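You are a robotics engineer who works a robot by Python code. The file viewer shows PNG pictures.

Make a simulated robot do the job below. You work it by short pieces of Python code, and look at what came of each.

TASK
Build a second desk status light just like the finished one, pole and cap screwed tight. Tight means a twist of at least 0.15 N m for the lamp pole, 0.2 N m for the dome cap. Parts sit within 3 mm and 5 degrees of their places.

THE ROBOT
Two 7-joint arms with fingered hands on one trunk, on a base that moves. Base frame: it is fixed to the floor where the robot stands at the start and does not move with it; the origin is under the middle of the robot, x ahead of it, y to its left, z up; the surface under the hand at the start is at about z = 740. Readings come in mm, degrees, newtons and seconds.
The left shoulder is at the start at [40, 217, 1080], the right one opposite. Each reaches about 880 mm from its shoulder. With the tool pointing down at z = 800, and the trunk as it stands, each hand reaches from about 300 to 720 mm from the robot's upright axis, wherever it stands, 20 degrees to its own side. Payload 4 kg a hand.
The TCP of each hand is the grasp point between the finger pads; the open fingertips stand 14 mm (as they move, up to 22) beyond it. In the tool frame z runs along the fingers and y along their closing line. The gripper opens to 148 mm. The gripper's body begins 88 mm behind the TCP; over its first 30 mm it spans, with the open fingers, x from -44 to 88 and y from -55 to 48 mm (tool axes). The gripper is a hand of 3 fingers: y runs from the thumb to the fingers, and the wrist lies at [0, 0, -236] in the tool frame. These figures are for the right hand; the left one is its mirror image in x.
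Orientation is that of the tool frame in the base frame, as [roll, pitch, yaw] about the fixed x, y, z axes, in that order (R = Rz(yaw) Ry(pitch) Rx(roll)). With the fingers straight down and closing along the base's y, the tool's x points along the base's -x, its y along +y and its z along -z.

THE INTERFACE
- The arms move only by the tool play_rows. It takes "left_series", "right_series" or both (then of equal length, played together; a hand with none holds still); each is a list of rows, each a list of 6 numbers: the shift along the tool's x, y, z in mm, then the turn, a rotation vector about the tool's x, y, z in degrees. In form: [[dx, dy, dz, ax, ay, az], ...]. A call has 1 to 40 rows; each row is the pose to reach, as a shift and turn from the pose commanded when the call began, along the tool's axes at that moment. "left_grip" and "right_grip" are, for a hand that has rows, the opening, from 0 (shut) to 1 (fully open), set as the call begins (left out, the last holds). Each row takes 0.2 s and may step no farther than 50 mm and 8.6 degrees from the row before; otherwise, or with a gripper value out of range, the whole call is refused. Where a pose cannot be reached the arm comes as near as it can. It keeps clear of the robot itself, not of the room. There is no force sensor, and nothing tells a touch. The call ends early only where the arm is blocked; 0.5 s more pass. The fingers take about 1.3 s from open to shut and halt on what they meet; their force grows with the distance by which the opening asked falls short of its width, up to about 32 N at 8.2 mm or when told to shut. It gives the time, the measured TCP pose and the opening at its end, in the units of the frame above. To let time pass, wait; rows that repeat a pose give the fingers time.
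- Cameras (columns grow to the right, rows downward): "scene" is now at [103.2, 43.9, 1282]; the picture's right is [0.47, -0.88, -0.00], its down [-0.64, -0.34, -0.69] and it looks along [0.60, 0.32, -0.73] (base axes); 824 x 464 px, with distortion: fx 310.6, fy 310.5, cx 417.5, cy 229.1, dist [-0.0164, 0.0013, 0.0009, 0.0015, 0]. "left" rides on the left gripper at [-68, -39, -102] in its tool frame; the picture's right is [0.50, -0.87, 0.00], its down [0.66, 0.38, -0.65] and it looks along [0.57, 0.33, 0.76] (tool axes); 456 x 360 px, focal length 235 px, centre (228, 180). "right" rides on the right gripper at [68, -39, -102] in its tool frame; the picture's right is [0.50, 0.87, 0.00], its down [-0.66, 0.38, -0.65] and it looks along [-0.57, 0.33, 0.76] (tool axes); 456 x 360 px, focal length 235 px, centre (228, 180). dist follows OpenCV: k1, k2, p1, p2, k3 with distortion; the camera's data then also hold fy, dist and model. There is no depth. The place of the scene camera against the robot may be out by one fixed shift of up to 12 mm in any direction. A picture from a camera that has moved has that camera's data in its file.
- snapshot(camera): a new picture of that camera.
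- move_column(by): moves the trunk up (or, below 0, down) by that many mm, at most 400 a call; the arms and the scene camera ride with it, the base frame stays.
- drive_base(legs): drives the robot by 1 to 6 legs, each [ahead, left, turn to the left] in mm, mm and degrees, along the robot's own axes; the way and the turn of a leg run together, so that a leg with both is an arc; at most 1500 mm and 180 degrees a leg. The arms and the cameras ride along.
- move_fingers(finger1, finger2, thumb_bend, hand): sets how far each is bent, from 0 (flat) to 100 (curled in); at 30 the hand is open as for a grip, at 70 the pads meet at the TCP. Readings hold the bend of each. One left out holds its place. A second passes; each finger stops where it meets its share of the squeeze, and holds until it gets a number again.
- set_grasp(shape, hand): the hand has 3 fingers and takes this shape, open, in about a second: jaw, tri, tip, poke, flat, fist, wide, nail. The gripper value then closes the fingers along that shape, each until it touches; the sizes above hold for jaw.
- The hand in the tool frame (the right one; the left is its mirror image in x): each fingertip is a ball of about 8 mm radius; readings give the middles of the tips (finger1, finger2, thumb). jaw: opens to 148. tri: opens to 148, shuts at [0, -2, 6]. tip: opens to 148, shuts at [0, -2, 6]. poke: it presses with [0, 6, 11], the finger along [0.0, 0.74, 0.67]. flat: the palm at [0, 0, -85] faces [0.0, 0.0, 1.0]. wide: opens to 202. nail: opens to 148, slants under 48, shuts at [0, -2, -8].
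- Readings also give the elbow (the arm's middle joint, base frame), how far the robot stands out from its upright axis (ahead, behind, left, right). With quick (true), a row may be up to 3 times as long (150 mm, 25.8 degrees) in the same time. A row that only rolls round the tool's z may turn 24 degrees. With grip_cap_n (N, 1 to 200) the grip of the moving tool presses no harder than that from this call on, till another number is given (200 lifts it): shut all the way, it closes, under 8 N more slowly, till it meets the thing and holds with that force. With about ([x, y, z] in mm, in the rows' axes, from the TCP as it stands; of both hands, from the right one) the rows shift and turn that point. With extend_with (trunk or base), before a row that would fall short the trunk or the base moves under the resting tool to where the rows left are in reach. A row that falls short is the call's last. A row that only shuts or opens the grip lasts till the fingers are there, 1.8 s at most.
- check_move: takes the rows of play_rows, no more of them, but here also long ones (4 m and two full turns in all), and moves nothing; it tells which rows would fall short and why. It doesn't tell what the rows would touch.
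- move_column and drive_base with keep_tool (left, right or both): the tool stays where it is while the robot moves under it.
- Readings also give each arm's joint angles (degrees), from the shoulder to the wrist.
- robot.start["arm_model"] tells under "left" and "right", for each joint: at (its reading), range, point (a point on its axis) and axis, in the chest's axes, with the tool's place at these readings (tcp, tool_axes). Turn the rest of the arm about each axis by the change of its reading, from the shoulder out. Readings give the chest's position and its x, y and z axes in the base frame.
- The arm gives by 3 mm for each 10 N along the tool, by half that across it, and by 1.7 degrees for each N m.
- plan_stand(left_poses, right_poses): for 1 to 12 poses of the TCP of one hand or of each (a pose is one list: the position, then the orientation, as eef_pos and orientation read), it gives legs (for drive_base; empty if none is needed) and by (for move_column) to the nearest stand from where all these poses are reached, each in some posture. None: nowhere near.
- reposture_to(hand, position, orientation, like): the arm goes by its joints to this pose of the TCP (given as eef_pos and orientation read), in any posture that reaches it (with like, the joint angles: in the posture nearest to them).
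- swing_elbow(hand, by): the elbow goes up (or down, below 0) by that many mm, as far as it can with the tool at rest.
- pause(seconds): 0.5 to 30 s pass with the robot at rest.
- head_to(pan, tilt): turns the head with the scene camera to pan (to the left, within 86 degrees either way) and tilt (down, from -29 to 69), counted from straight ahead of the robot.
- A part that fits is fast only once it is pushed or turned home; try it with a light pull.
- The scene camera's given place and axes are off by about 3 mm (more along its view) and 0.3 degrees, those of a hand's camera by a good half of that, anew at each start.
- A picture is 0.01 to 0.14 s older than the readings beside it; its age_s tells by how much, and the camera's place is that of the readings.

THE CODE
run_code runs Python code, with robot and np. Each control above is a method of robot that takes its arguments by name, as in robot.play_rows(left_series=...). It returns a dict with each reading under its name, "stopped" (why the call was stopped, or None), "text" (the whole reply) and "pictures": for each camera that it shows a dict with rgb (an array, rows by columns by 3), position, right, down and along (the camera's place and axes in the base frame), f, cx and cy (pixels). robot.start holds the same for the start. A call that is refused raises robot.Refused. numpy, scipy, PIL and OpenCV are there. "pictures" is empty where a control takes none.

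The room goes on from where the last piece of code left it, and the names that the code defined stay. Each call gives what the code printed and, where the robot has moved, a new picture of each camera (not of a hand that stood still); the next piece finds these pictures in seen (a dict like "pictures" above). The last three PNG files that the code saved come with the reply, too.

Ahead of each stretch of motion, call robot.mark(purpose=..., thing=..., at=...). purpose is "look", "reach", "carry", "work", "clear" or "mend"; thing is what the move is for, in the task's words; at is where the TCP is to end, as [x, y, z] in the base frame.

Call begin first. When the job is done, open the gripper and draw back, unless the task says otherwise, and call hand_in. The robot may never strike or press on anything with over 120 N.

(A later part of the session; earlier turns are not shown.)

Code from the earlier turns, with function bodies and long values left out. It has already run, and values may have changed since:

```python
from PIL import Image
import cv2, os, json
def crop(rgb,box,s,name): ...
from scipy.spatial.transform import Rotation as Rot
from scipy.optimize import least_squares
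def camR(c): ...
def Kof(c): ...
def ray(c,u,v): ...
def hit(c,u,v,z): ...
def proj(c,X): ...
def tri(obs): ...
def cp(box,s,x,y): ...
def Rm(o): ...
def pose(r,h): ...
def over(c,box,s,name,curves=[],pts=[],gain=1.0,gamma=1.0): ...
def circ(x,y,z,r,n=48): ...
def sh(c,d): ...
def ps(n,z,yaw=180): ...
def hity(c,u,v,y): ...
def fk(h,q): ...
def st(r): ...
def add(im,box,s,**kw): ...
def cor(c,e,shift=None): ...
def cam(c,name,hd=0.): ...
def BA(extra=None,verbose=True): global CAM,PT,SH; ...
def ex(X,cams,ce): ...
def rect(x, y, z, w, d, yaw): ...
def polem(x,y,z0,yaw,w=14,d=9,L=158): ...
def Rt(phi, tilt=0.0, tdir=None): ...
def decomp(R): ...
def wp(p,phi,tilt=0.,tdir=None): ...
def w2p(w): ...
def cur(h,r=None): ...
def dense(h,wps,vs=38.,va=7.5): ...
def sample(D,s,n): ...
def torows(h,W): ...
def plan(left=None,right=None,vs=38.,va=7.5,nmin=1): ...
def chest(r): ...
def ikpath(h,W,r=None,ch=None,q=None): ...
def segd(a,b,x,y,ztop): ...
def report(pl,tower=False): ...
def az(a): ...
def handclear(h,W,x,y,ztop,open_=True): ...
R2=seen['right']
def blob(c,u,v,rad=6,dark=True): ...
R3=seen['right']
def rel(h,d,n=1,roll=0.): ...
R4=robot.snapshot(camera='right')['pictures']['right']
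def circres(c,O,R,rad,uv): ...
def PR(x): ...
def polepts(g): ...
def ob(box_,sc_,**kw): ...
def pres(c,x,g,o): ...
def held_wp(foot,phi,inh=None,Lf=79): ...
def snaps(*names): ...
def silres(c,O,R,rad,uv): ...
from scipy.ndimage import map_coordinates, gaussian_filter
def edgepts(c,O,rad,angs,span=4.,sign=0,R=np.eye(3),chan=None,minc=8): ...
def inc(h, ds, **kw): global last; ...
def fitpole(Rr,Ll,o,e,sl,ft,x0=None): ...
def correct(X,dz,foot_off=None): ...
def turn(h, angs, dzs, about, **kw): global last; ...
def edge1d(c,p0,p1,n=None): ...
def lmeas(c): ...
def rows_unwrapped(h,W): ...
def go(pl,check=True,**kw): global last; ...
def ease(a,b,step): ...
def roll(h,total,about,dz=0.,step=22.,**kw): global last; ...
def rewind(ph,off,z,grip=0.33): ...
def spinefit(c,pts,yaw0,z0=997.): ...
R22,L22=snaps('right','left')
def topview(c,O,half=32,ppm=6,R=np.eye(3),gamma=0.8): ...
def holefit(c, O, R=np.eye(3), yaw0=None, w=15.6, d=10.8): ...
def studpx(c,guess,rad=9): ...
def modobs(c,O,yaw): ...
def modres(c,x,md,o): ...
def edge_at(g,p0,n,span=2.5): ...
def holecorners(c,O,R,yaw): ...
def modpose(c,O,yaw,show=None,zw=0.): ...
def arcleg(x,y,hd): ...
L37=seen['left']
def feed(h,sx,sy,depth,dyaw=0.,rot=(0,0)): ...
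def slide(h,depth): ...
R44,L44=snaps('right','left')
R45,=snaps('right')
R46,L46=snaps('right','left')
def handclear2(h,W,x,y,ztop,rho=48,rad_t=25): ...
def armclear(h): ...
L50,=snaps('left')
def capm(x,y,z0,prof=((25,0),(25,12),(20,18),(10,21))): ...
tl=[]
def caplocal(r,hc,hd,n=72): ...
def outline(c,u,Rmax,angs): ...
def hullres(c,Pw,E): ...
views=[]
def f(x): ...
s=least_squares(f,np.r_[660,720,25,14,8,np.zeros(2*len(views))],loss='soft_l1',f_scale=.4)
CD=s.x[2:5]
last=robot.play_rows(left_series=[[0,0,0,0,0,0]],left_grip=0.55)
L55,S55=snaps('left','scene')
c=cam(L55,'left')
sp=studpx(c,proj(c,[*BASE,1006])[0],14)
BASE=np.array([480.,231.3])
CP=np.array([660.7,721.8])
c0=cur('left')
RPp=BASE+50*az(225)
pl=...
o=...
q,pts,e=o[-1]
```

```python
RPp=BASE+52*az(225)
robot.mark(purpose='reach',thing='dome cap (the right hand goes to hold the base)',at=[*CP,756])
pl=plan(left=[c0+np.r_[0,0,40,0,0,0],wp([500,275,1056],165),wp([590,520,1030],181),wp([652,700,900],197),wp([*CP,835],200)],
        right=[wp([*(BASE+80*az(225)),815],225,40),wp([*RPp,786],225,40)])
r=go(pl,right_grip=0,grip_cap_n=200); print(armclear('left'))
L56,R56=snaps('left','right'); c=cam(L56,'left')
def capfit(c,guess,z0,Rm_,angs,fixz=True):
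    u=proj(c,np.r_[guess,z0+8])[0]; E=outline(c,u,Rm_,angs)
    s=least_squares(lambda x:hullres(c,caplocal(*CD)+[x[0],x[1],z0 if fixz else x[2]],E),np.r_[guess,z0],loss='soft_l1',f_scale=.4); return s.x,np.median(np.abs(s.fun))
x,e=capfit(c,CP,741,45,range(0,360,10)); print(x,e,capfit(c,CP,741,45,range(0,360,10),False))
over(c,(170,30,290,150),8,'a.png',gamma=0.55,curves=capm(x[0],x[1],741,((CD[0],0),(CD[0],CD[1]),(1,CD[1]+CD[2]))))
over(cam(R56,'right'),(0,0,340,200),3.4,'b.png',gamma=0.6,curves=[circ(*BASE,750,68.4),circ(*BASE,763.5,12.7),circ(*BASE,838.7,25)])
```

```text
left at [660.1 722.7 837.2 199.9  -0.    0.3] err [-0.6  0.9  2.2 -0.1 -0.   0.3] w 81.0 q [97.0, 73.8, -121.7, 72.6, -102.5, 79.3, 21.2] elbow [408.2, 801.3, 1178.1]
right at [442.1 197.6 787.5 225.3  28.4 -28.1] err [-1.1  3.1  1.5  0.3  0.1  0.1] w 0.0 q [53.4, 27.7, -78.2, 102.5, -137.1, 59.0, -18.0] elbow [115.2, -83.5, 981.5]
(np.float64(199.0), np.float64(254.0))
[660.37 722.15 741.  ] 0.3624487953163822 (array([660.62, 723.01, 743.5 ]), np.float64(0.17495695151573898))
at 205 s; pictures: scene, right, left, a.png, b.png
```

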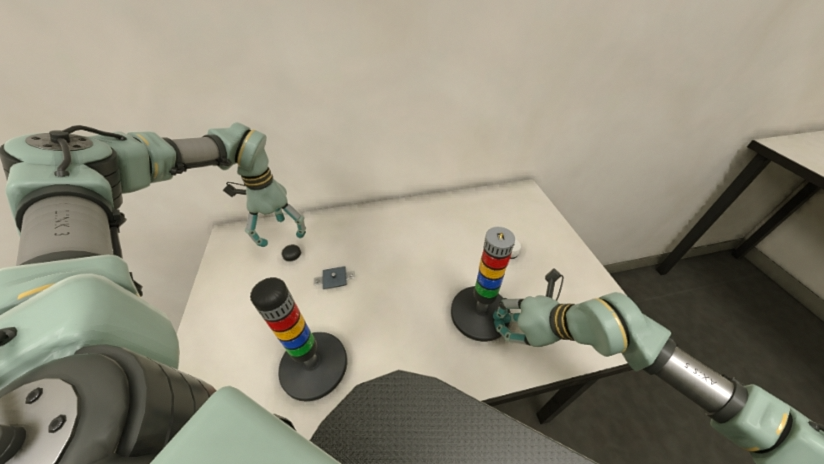

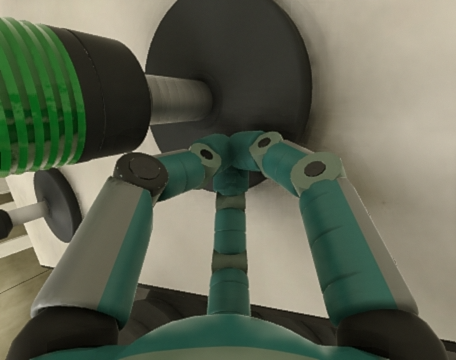

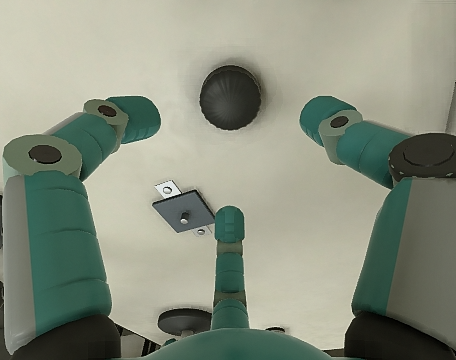

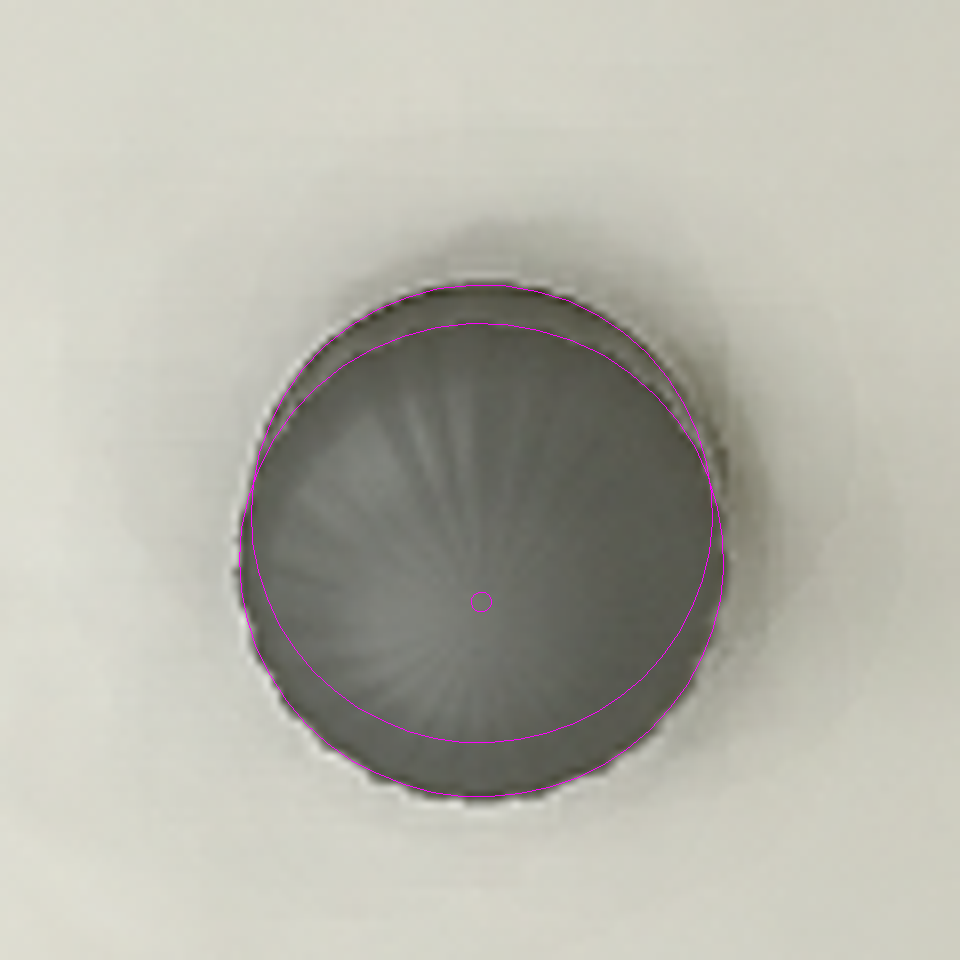

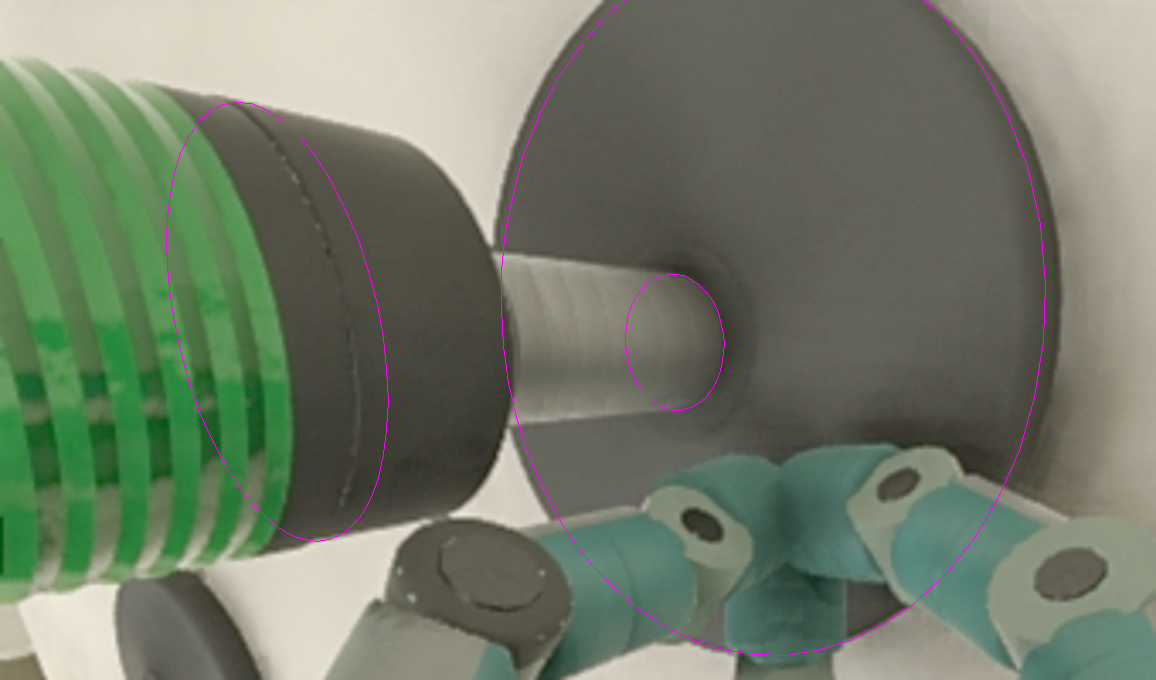

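```python
CP=np.array([660.6,722.6])
pl=plan(left=[wp([*CP,790],200),wp([*CP,764],200),wp([*CP,756.5],200)],right=[wp([*RPp,769.5],225,40)],vs=15)
r=go(pl); print(armclear('left'),r['left_fingertips'])
L57,R57,S57=snaps('left','right','scene'); r57=last
over(cam(L57,'left'),(90,50,370,230),4,'a.png',gamma=0.6,curves=capm(*CP,741,((25,0),(25,CD[1]))))
over(R57,(0,0,340,220),3.4,'b.png',gamma=0.6)
over(S57,(440,240,600,370),7,'c.png',gamma=0.7)
```

```text
left at [661.5 720.7 756.1 200.    0.    0. ] err [ 0.9 -1.9 -0.4  0.   0.   0. ] w 81.0 q [82.7, 68.2, -120.6, 65.2, -92.8, 64.5, 23.3] elbow [428.1, 776.1, 1147.1]
right at [443.3 195.5 775.4 225.   28.6 -28.5] err [ 0.1  1.   5.9 -0.   0.3 -0.2] w 0.0 q [51.8, 27.7, -78.1, 100.4, -136.5, 56.7, -19.2] elbow [112.0, -79.5, 975.4]
(np.float64(175.0), np.float64(225.0)) [[-42.1, 23.9, 6.2], [41.7, 24.0, 5.3], [-0.3, -48.6, 5.1]]
at 208 s; pictures: scene, right, left, a.png, b.png, c.png
```

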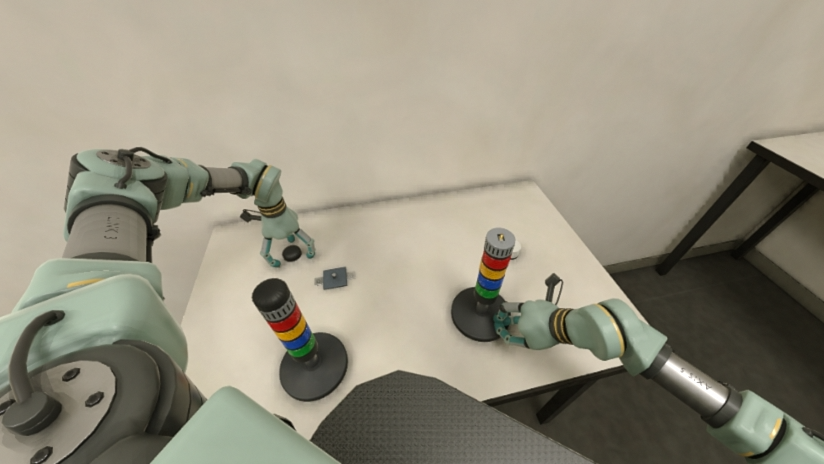

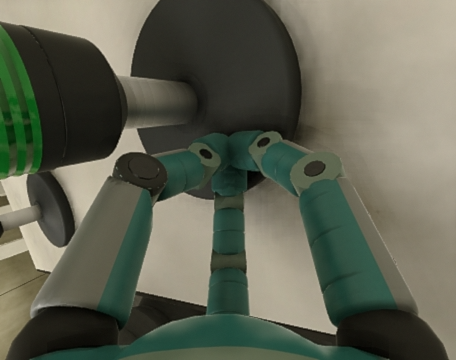

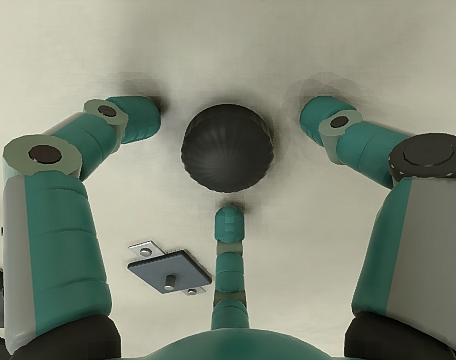

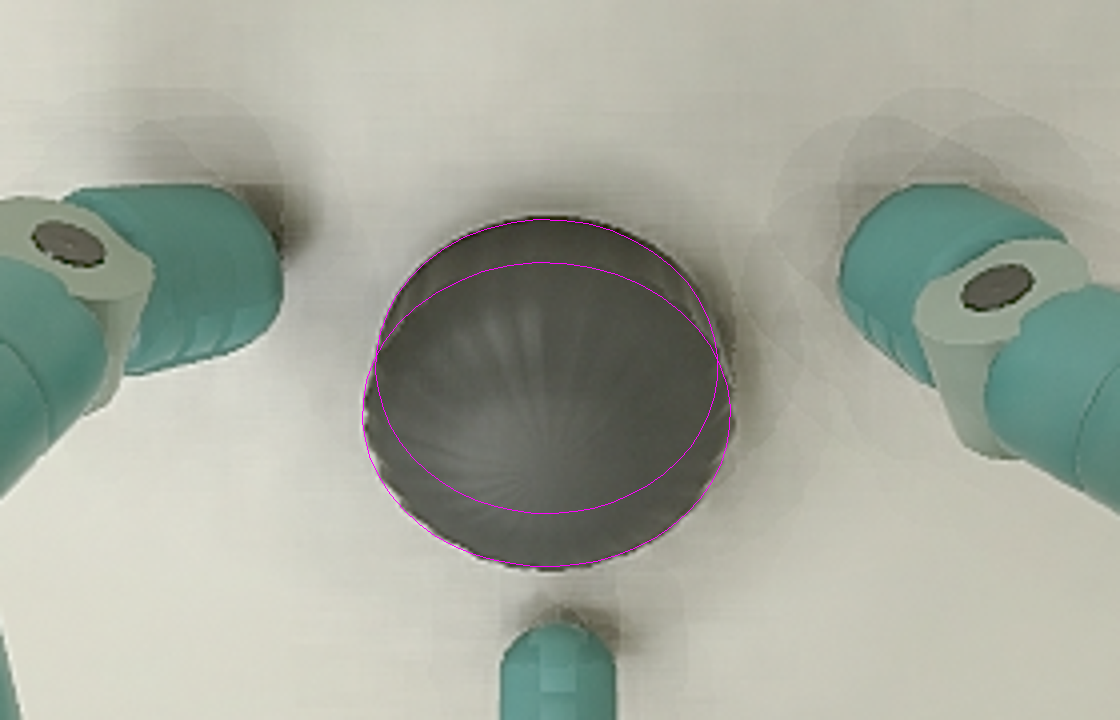

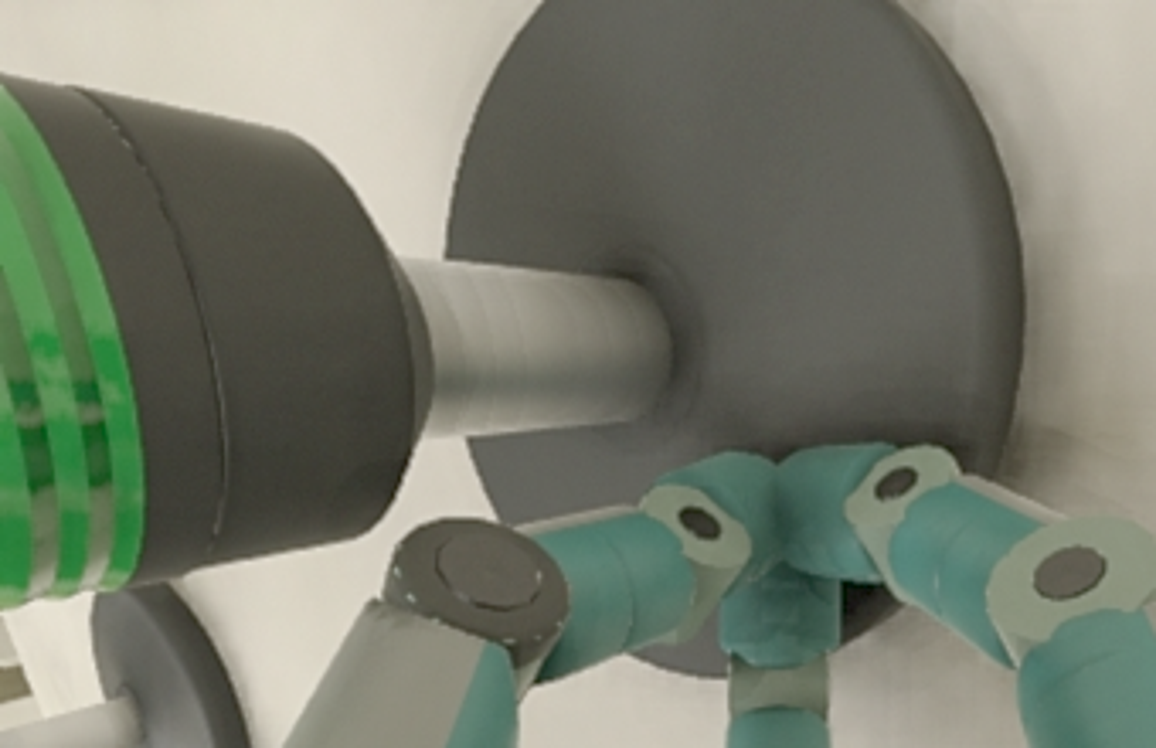

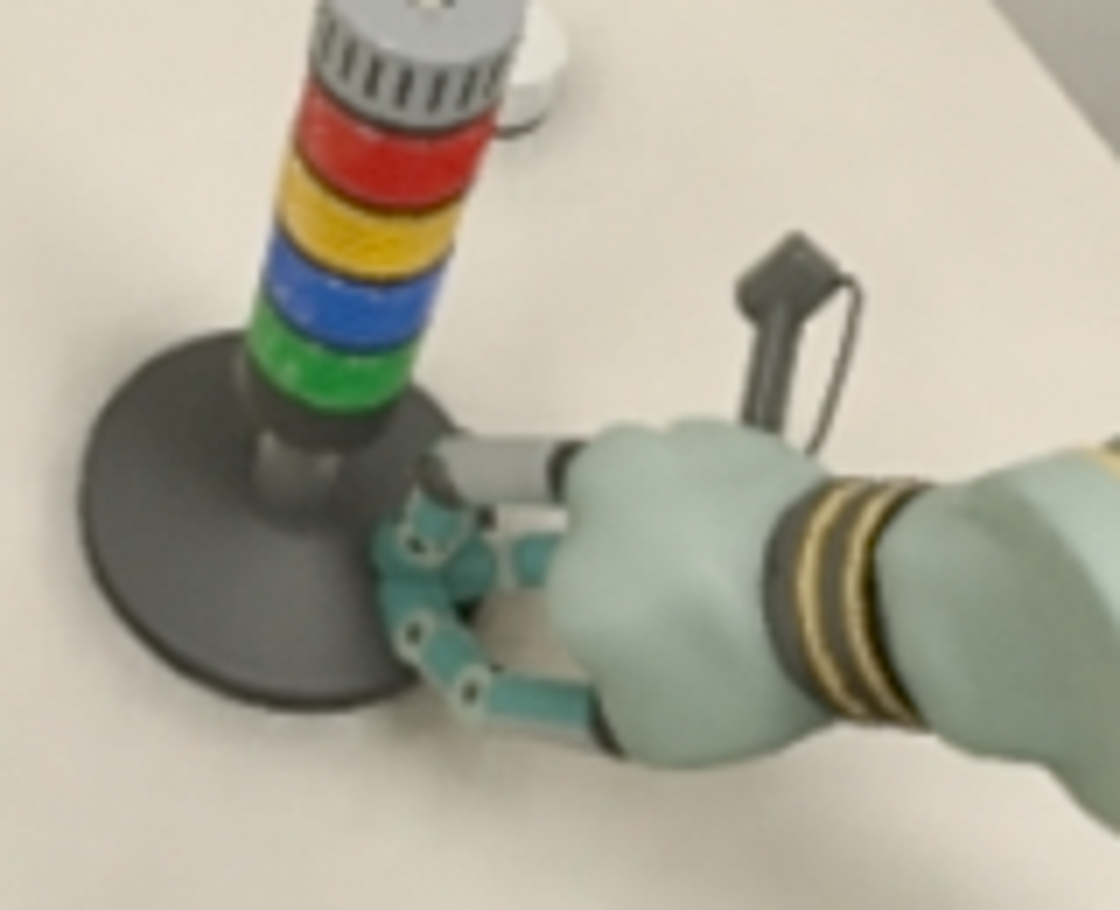

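```python
last=robot.play_rows(left_series=[[0,0,0,0,0,0]],left_grip=0,grip_cap_n=14); print(last['left_grip_width'],last['left_fingertips'],cur('left'))
L58,=snaps('left'); r58=last
over(cam(L58,'left'),(150,80,310,220),7,'a.png',gamma=0.55,curves=capm(*cur('left')[:2],741,((25,0),(25,CD[1]))))
```

```text
45.8 [[-25.8, 14.6, 6.0], [24.8, 14.7, 4.7], [0.6, -29.9, 4.6]] [661.4 720.6 756.1 200.    0.    0. ]
at 210 s; pictures: scene, left, a.png
```

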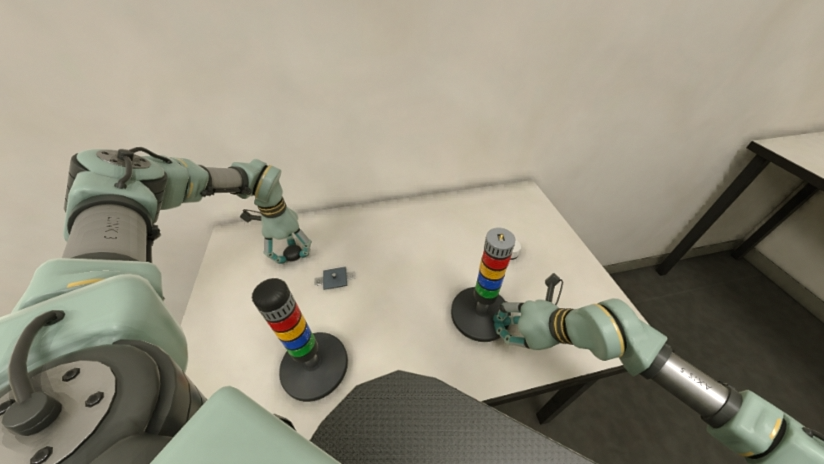

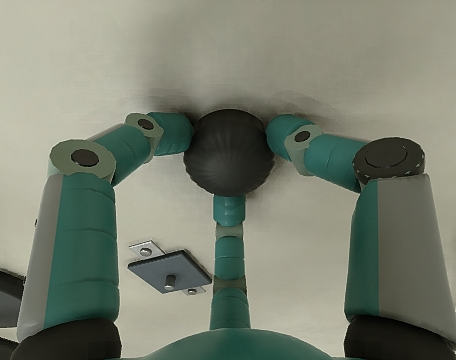

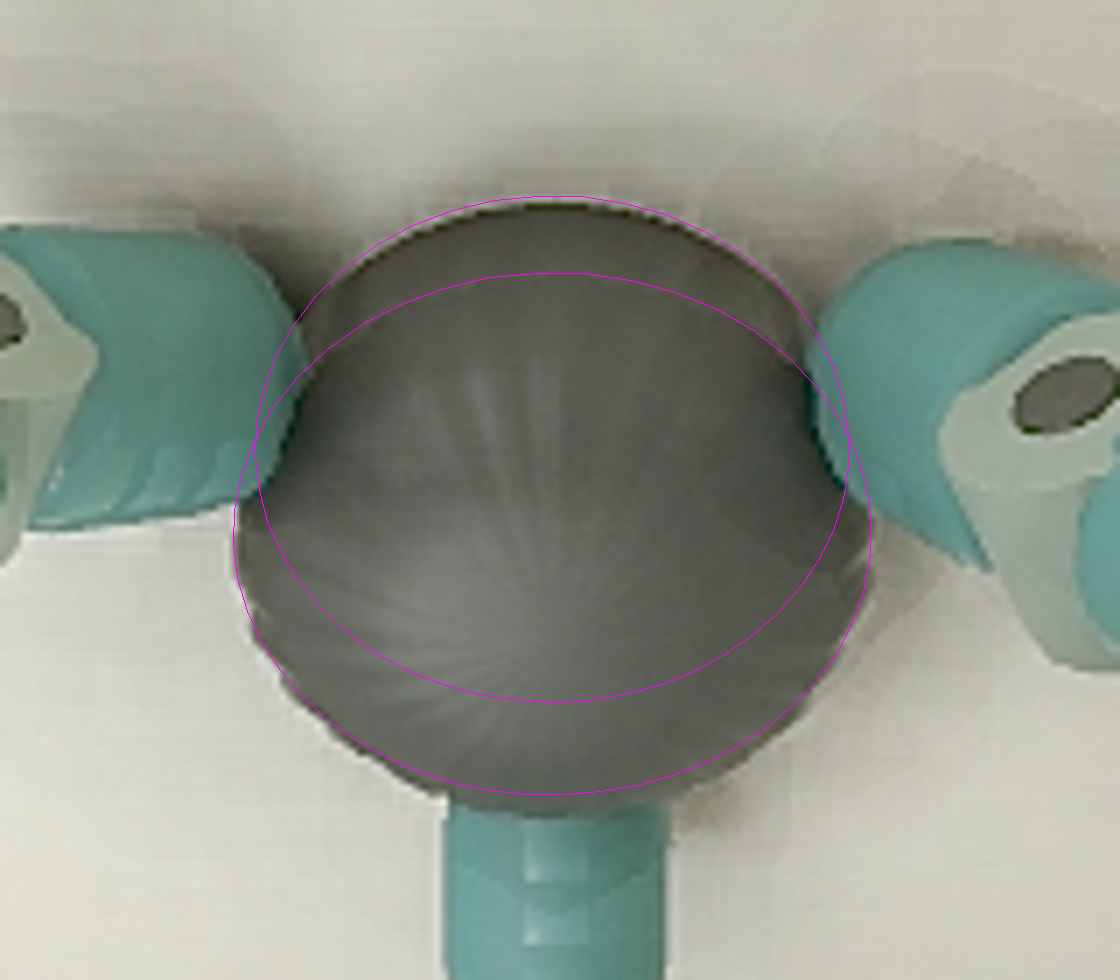

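```python
robot.mark(purpose='carry',thing='dome cap',at=[*BASE,1018])
inc('left',[[0,0,5],[0,0,15],[0,0,28]])
L59,=snaps('left')
def capedges(c): return edge1d(c,(229,100),(229,118))[1],edge1d(c,(177,165),(192,165))[0],edge1d(c,(266,165),(282,165))[0],edge1d(c,(229,188),(229,203))[1]
a,b=np.array(capedges(L58)),np.array(capedges(L59)); print(a,b)
if np.abs(a-b).max()<2.5:
    pl=plan(left=[wp([640,670,930],212),wp([560,450,1075],238),wp([*BASE,1090],265)],vs=34); report(pl)
    r=go(pl); print(r['left_fingertips'])
    L60,S60,R60=snaps('left','scene','right'); r60=last; print(capedges(L60))
    over(cam(L60,'left'),(160,40,300,210),6,'a.png',gamma=0.6,curves=capm(*cur('left')[:2],cur('left')[2]-15.1,((25,0),(25,CD[1]))))
    over(S60,(460,160,570,290),8,'b.png',gamma=0.7)
```

```text
left at [660.3 718.7 784.  200.    0.    0. ] w 45.8 q7 23.8 [[-25.8, 14.6, 6.0], [24.4, 14.7, 5.3], [0.6, -29.9, 4.6]] 
[108.5  184.6  273.35 196.5 ] [108.5  184.57 274.36 196.89]
left 22 q [ 111.   23.  -96.   92. -107.  113.  144.] elbow [ 479.  510. 1305.] err 0.01 to model (upper,fore,hand) [187. 239. 240.] to tower [397. 310.]
every row is in reach
left fingertips at the last pose, as now bent (base frame): [[454.0, 219.0, 1083.0], [503.0, 216.0, 1084.0], [483.0, 262.0, 1084.0]]
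left at [ 480.3  232.1 1087.4  265.2    0.3   -0. ] err [ 0.3  0.8 -2.6  0.2  0.3 -0. ] w 45.4 q [111.8, 23.5, -96.1, 93.2, -106.8, 112.1, 145.0] elbow [477.7, 512.6, 1307.4]
[[-26.9, 14.2, 5.5], [24.4, 13.1, 5.2], [0.6, -29.9, 4.6]]
(np.float64(103.9), np.float64(185.58), np.float64(275.54), np.float64(197.43))
at 216 s; pictures: scene, left, a.png, b.png
```

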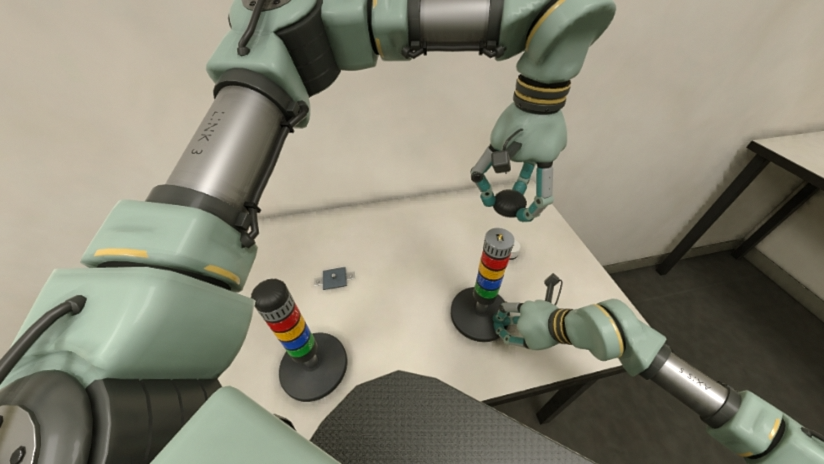

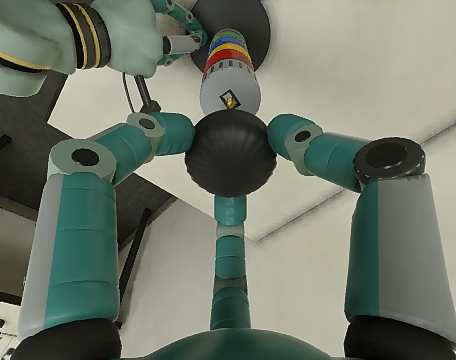

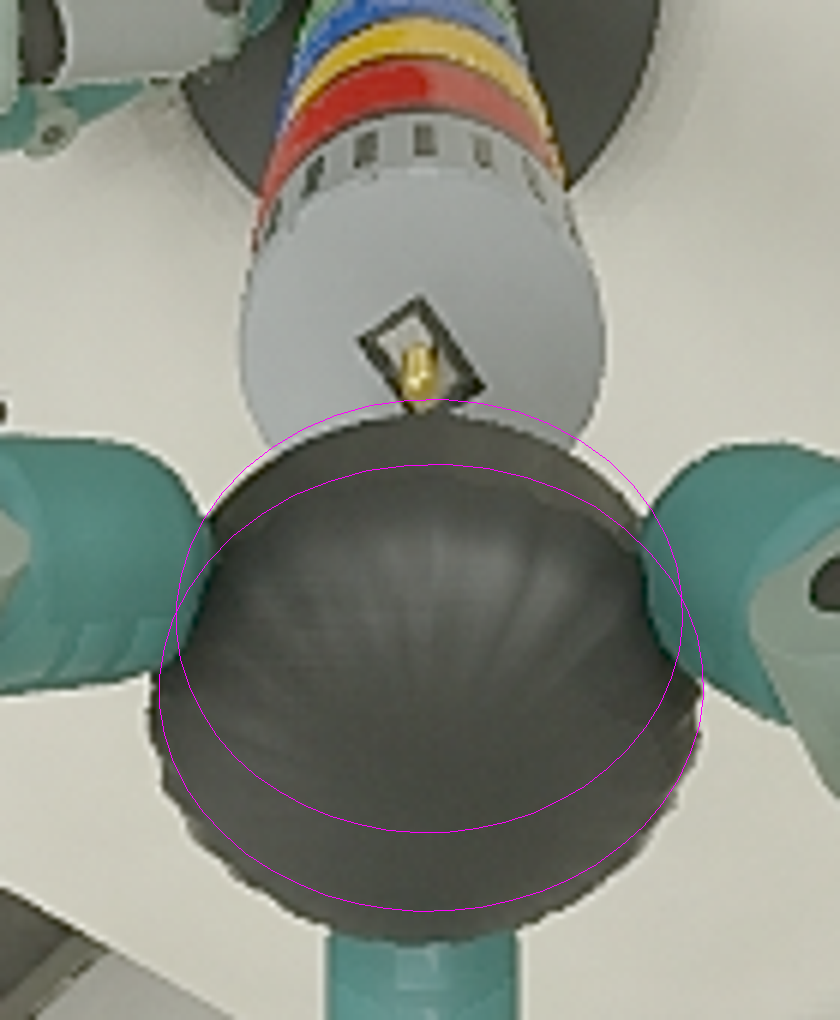

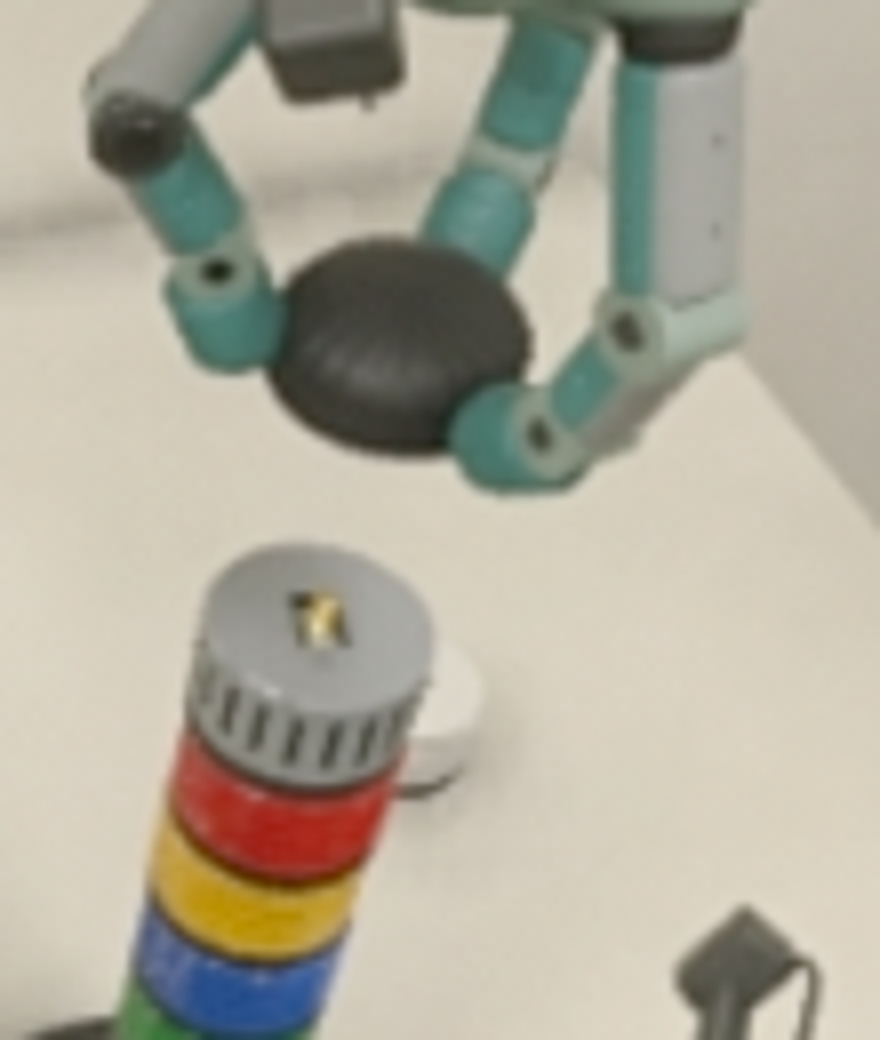

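```python
def outline2(c,u,r0,r1,angs,sign=1):
    g=c['rgb'].astype(float).mean(2); out=[]
    for a in angs:
        t=np.arange(r0,r1,0.25); xy=u+t[:,None]*az(a)
        pr=map_coordinates(g,[xy[:,1],xy[:,0]],order=1); m=(pr[4:]-pr[:-4])*sign; tt=t[2:-2]; i=m.argmax(); lo,hi=max(0,i-4),i+5; w=np.clip(m[lo:hi]-.5*m[i],0,None)
        if m[i]>10: out.append(u+az(a)*(w@tt[lo:hi])/w.sum())
    return np.array(out)
c56,c57,c58,c60=[cam(c,'left') for c in(L56,L57,L58,L60)]
ang=np.r_[np.arange(228,314,4),np.arange(8,172,4)]
E56=outline2(c56,np.array([230,97.5]),26,38,range(0,360,4)); E57=outline2(c57,np.array([227,148.]),38,52,range(0,360,4)); E58=outline2(c58,np.array([229,152.]),38,52,ang); E60=outline2(c60,np.array([230,153.]),39.5,52,ang)
def f(x):
    P_=caplocal(*x[:3],n=120); return np.r_[hullres(c56,P_+x[3:6],E56),hullres(c57,P_+x[6:9],E57),hullres(c58,P_+np.r_[x[9:11],x[8]],E58),(x[5]-741)*1.0,(x[8]-741)*1.0]
s=least_squares(f,np.r_[25,13,5.4,CP,741,CP,741,CP],loss='soft_l1',f_scale=.4); print(s.x,np.median(np.abs(s.fun))); CD=s.x[:3]
p58,Rh58=pose(r58,'left'); inh=Rh58.T@(np.r_[s.x[9:11],s.x[8]]-p58); print('cap bottom in tool',inh)
p60,Rh60=pose(r60,'left'); O0=p60+Rh60@inh; PL=caplocal(*CD,n=120)
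for tw in (5,0.3):
    s=least_squares(lambda x:np.r_[hullres(c60,PL@Rot.from_rotvec(np.radians([x[3],x[4],0])).as_matrix().T+x[:3],E60),[(x[2]-O0[2])*0.4]*16,(x[3:]-[0.3,0])*tw],np.r_[O0,0.3,0],loss='soft_l1',f_scale=.4); print(s.x,O0,np.median(np.abs(s.fun)))
# buzzer top
hc=[cp((160,40),6,*p) for p in[(420,294),(356,341),(488,388)]]
E=edgepts(c60,np.r_[480.3,231.8,1000.4],24.85,145+np.r_[np.arange(84,125,4),np.arange(236,278,4)],span=3)
for z in (1000.2,1001.7,1003.2):
    s2=least_squares(lambda x:np.concatenate([(lambda Q:Q[np.argmin(np.linalg.norm(Q-p,axis=1))]-p)(proj(c60,rect(x[0],x[1],z,15.5,10.5,x[2])[:4])) for p in hc]),[480,231,90]); print(z,s2.x,'rim',least_squares(lambda x:circres(c60,np.r_[x[:2],z-1.3],np.eye(3),x[2],E),[480,231,25]).x,'stud',hit(c60,*studpx(c60,[229.5,102],7),z+4))
```

```text
[ 24.57  13.94   6.3  660.48 722.36 740.84 661.09 723.73 741.33 661.56 720.55] 0.2485971812064065
cap bottom in tool [ 0.1  -0.14 14.77]
[ 479.83  231.67 1074.94    0.27   -0.07] [ 480.42  232.3  1072.63] 0.3821616106760075
[ 480.89  231.02 1073.69   -2.34   -4.66] [ 480.42  232.3  1072.63] 0.2756493538203415
1000.2 [481.15 231.47  91.16] rim [480.96 231.64  25.61] stud [ 480.83  231.19 1004.2 ]
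1001.7 [480.67 231.79  91.15] rim [480.46 231.97  25.42] stud [ 480.31  231.53 1005.7 ]
1003.2 [480.18 232.11  91.15] rim [479.95 232.3   25.22] stud [ 479.8   231.87 1007.2 ]
at 216 s; pictures: none, as the robot has not moved
```

```python
inc('left',[[0.3*k,0.1*k,-z] for k,z in((.4,7),(.8,20),(1,35),(1,48),(1,57),(1,60.5))])
L61,S61=snaps('left','scene'); r61=last; c=cam(L61,'left')
E=outline2(c,np.array([230,153.]),39.5,52,np.r_[np.arange(228,314,4),np.arange(8,172,4)])
p,Rh=pose(last,'left'); O0=p+Rh@Rh60.T@(np.array([479.9,231.7,1074.6])-p60)
s=least_squares(lambda x:np.r_[hullres(c,PL+x[:3],E),[(x[2]-O0[2])*0.4]*16],O0,loss='soft_l1',f_scale=.4); print(s.x,O0)
over(c,(160,30,300,210),6,'a.png',gamma=0.6,curves=[circ(*s.x[:2],z,25) for z in (s.x[2],1001,969.5+.5,937.3+.5,905.1+.5)]+[circ(*s.x[:2],752,68.4)])
over(S61,(460,180,560,290),9,'b.png',gamma=0.7)
```

```text
left at [ 481.5  230.1 1028.6  265.2    0.3   -0. ] w 45.4 q7 150.1 [[-26.9, 14.2, 5.5], [24.4, 13.1, 5.2], [0.6, -29.9, 4.6]] 
[ 479.25  233.44 1015.44] [ 481.1  229.7 1015.8]
at 218 s; pictures: scene, left, a.png, b.png
```

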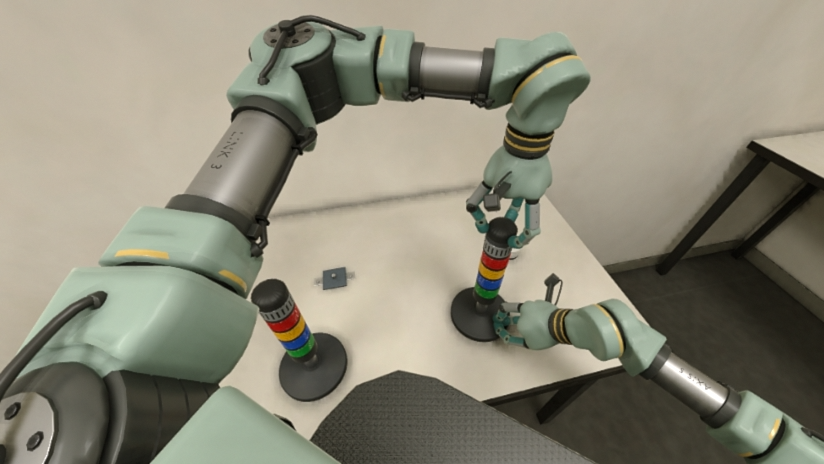

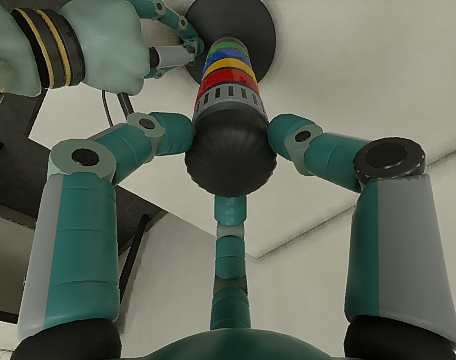

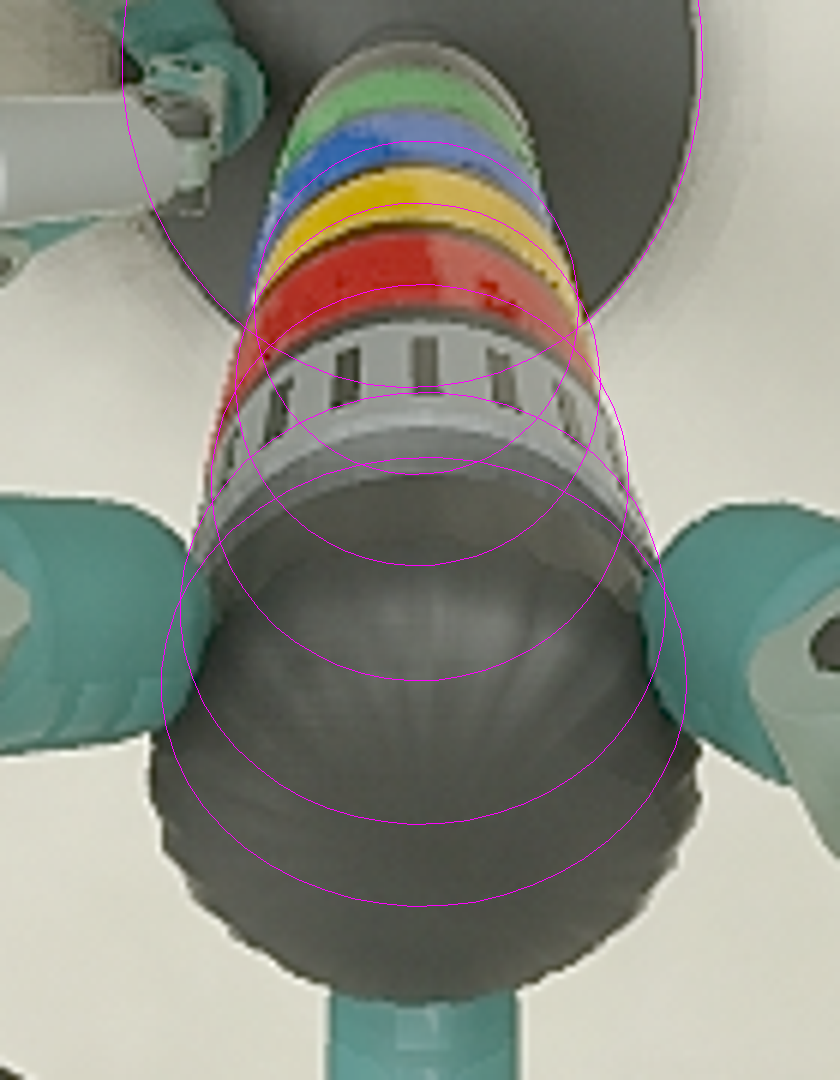

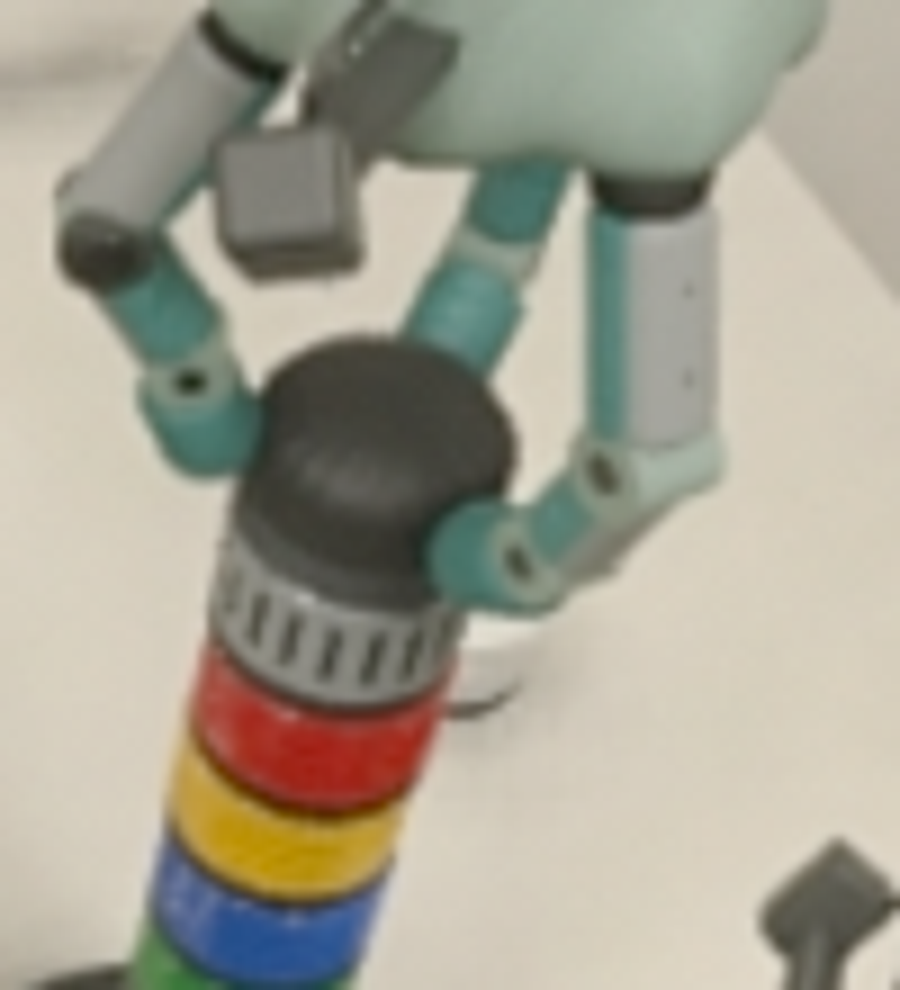

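```python
def towerfit(c,x0,dz=4.3,ret=False,nm=4):
    x=np.array(x0,float)
    for span in (4.,2.5):
        ca=np.degrees(np.arctan2(*(c['position']-x)[[1,0]])); Es=[]
        for k in range(1,nm+1):
            # upper edge of each module's dark foot ring: dark (outer) to colour (inner)
            Es.append(edgepts(c,x+[0,0,-32.2*k+dz],25,ca+np.arange(-48,49,4),span=span,sign=-1,minc=10))
        s=least_squares(lambda y:np.r_[np.concatenate([circres(c,y+[0,0,-32.2*(k+1)+dz],np.eye(3),25,E) for k,E in enumerate(Es) if len(E)]),[(y[2]-x0[2])*0.2]*16],x,loss='soft_l1',f_scale=.3); x=s.x
    return x,np.median(np.abs(s.fun)).round(2)
c55=cam(L55,'left'); hc55=[cp((150,60),5,*p) for p in[(420,565),(314,652),(498,620)]]
s2=least_squares(lambda x:np.concatenate([(lambda Q:Q[np.argmin(np.linalg.norm(Q-p,axis=1))]-p)(proj(c55,rect(x[0],x[1],x[2],15.5,10.5,x[3])[:4])) for p in hc55]+[[(x[2]-1001.7)*3]]),[480,231,1002,90]); print('L55 hole',s2.x)
for z in (1000.2,1001.7,1003.2):
    print(z,'L55',towerfit(c55,[*s2.x[:2],z]),'L60',towerfit(c60,[480.4,231.7,z]),'L61',towerfit(cam(L61,'left'),[481,230,z]))
c=cam(L61,'left'); E=np.vstack([outline2(c,np.array([230,153.]),41,46.5,np.arange(232,310,4)),outline2(c,np.array([230,153.]),39.5,52,np.arange(8,172,4))])
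s=least_squares(lambda x:np.r_[hullres(c,PL+x[:3],E),[(x[2]-O0[2])*0.4]*16],O0,loss='soft_l1',f_scale=.4); print('cap',s.x)
```

```text
L55 hole [ 480.41  231.34 1001.71   89.76]
1000.2 L55 (array([ 480.8 ,  231.37, 1004.45]), np.float64(0.45)) L60 (array([ 480.99,  231.16, 1000.13]), np.float64(0.14)) L61 (array([ 481.27,  231.53, 1000.66]), np.float64(0.21))
1001.7 L55 (array([ 480.68,  231.36, 1004.4 ]), np.float64(0.5)) L60 (array([ 480.75,  231.33, 1001.58]), np.float64(0.17)) L61 (array([ 480.99,  231.72, 1001.94]), np.float64(0.2))
1003.2 L55 (array([ 480.82,  231.47, 1004.81]), np.float64(0.32)) L60 (array([ 480.51,  231.51, 1003.  ]), np.float64(0.15)) L61 (array([ 480.68,  231.87, 1003.21]), np.float64(0.21))
cap [ 480.49  232.58 1014.26]
at 218 s; pictures: none, as the robot has not moved
```

```python
s58=least_squares(lambda x:hullres(c58,PL+np.r_[x,741.3],E58),CP,loss='soft_l1',f_scale=.4); qc=camR(c58)@(np.r_[s58.x,741.3]-c58['position'])
for nm,cc,EE in(('60',c60,E60),('61',c,E)):
    O0=cc['position']+camR(cc).T@qc
    s=least_squares(lambda x:np.r_[hullres(cc,PL+x[:3],EE),[(x[2]-O0[2])*0.4]*16],O0,loss='soft_l1',f_scale=.4); print(nm,'unchanged',O0,'fit',s.x)
```

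```text
60 unchanged [ 479.76  230.74 1073.77] fit [ 479.8   231.66 1074.99]
61 unchanged [ 480.83  231.31 1012.13] fit [ 480.92  232.21 1013.32]
at 218 s; pictures: none, as the robot has not moved
```

```python
inc('left',[[0,0,-z] for z in (1.5,3.5,5.5,7.5)])
L62,=snaps('left'); r62=last
def gap(c): return edge1d(c,(230,96),(230,112))[1]
over(L62,(170,60,290,210),7,'a.png',gamma=0.6)
over(L61,(170,60,290,210),7,'b.png',gamma=0.6)
```

```text
left at [ 482.   232.4 1020.7  265.2    0.3    0.1] w 45.5 q7 150.6 [[-26.9, 14.2, 5.5], [25.4, 13.4, 5.4], [0.6, -29.9, 4.6]]
at 219 s; pictures: scene, left, a.png, b.png
```

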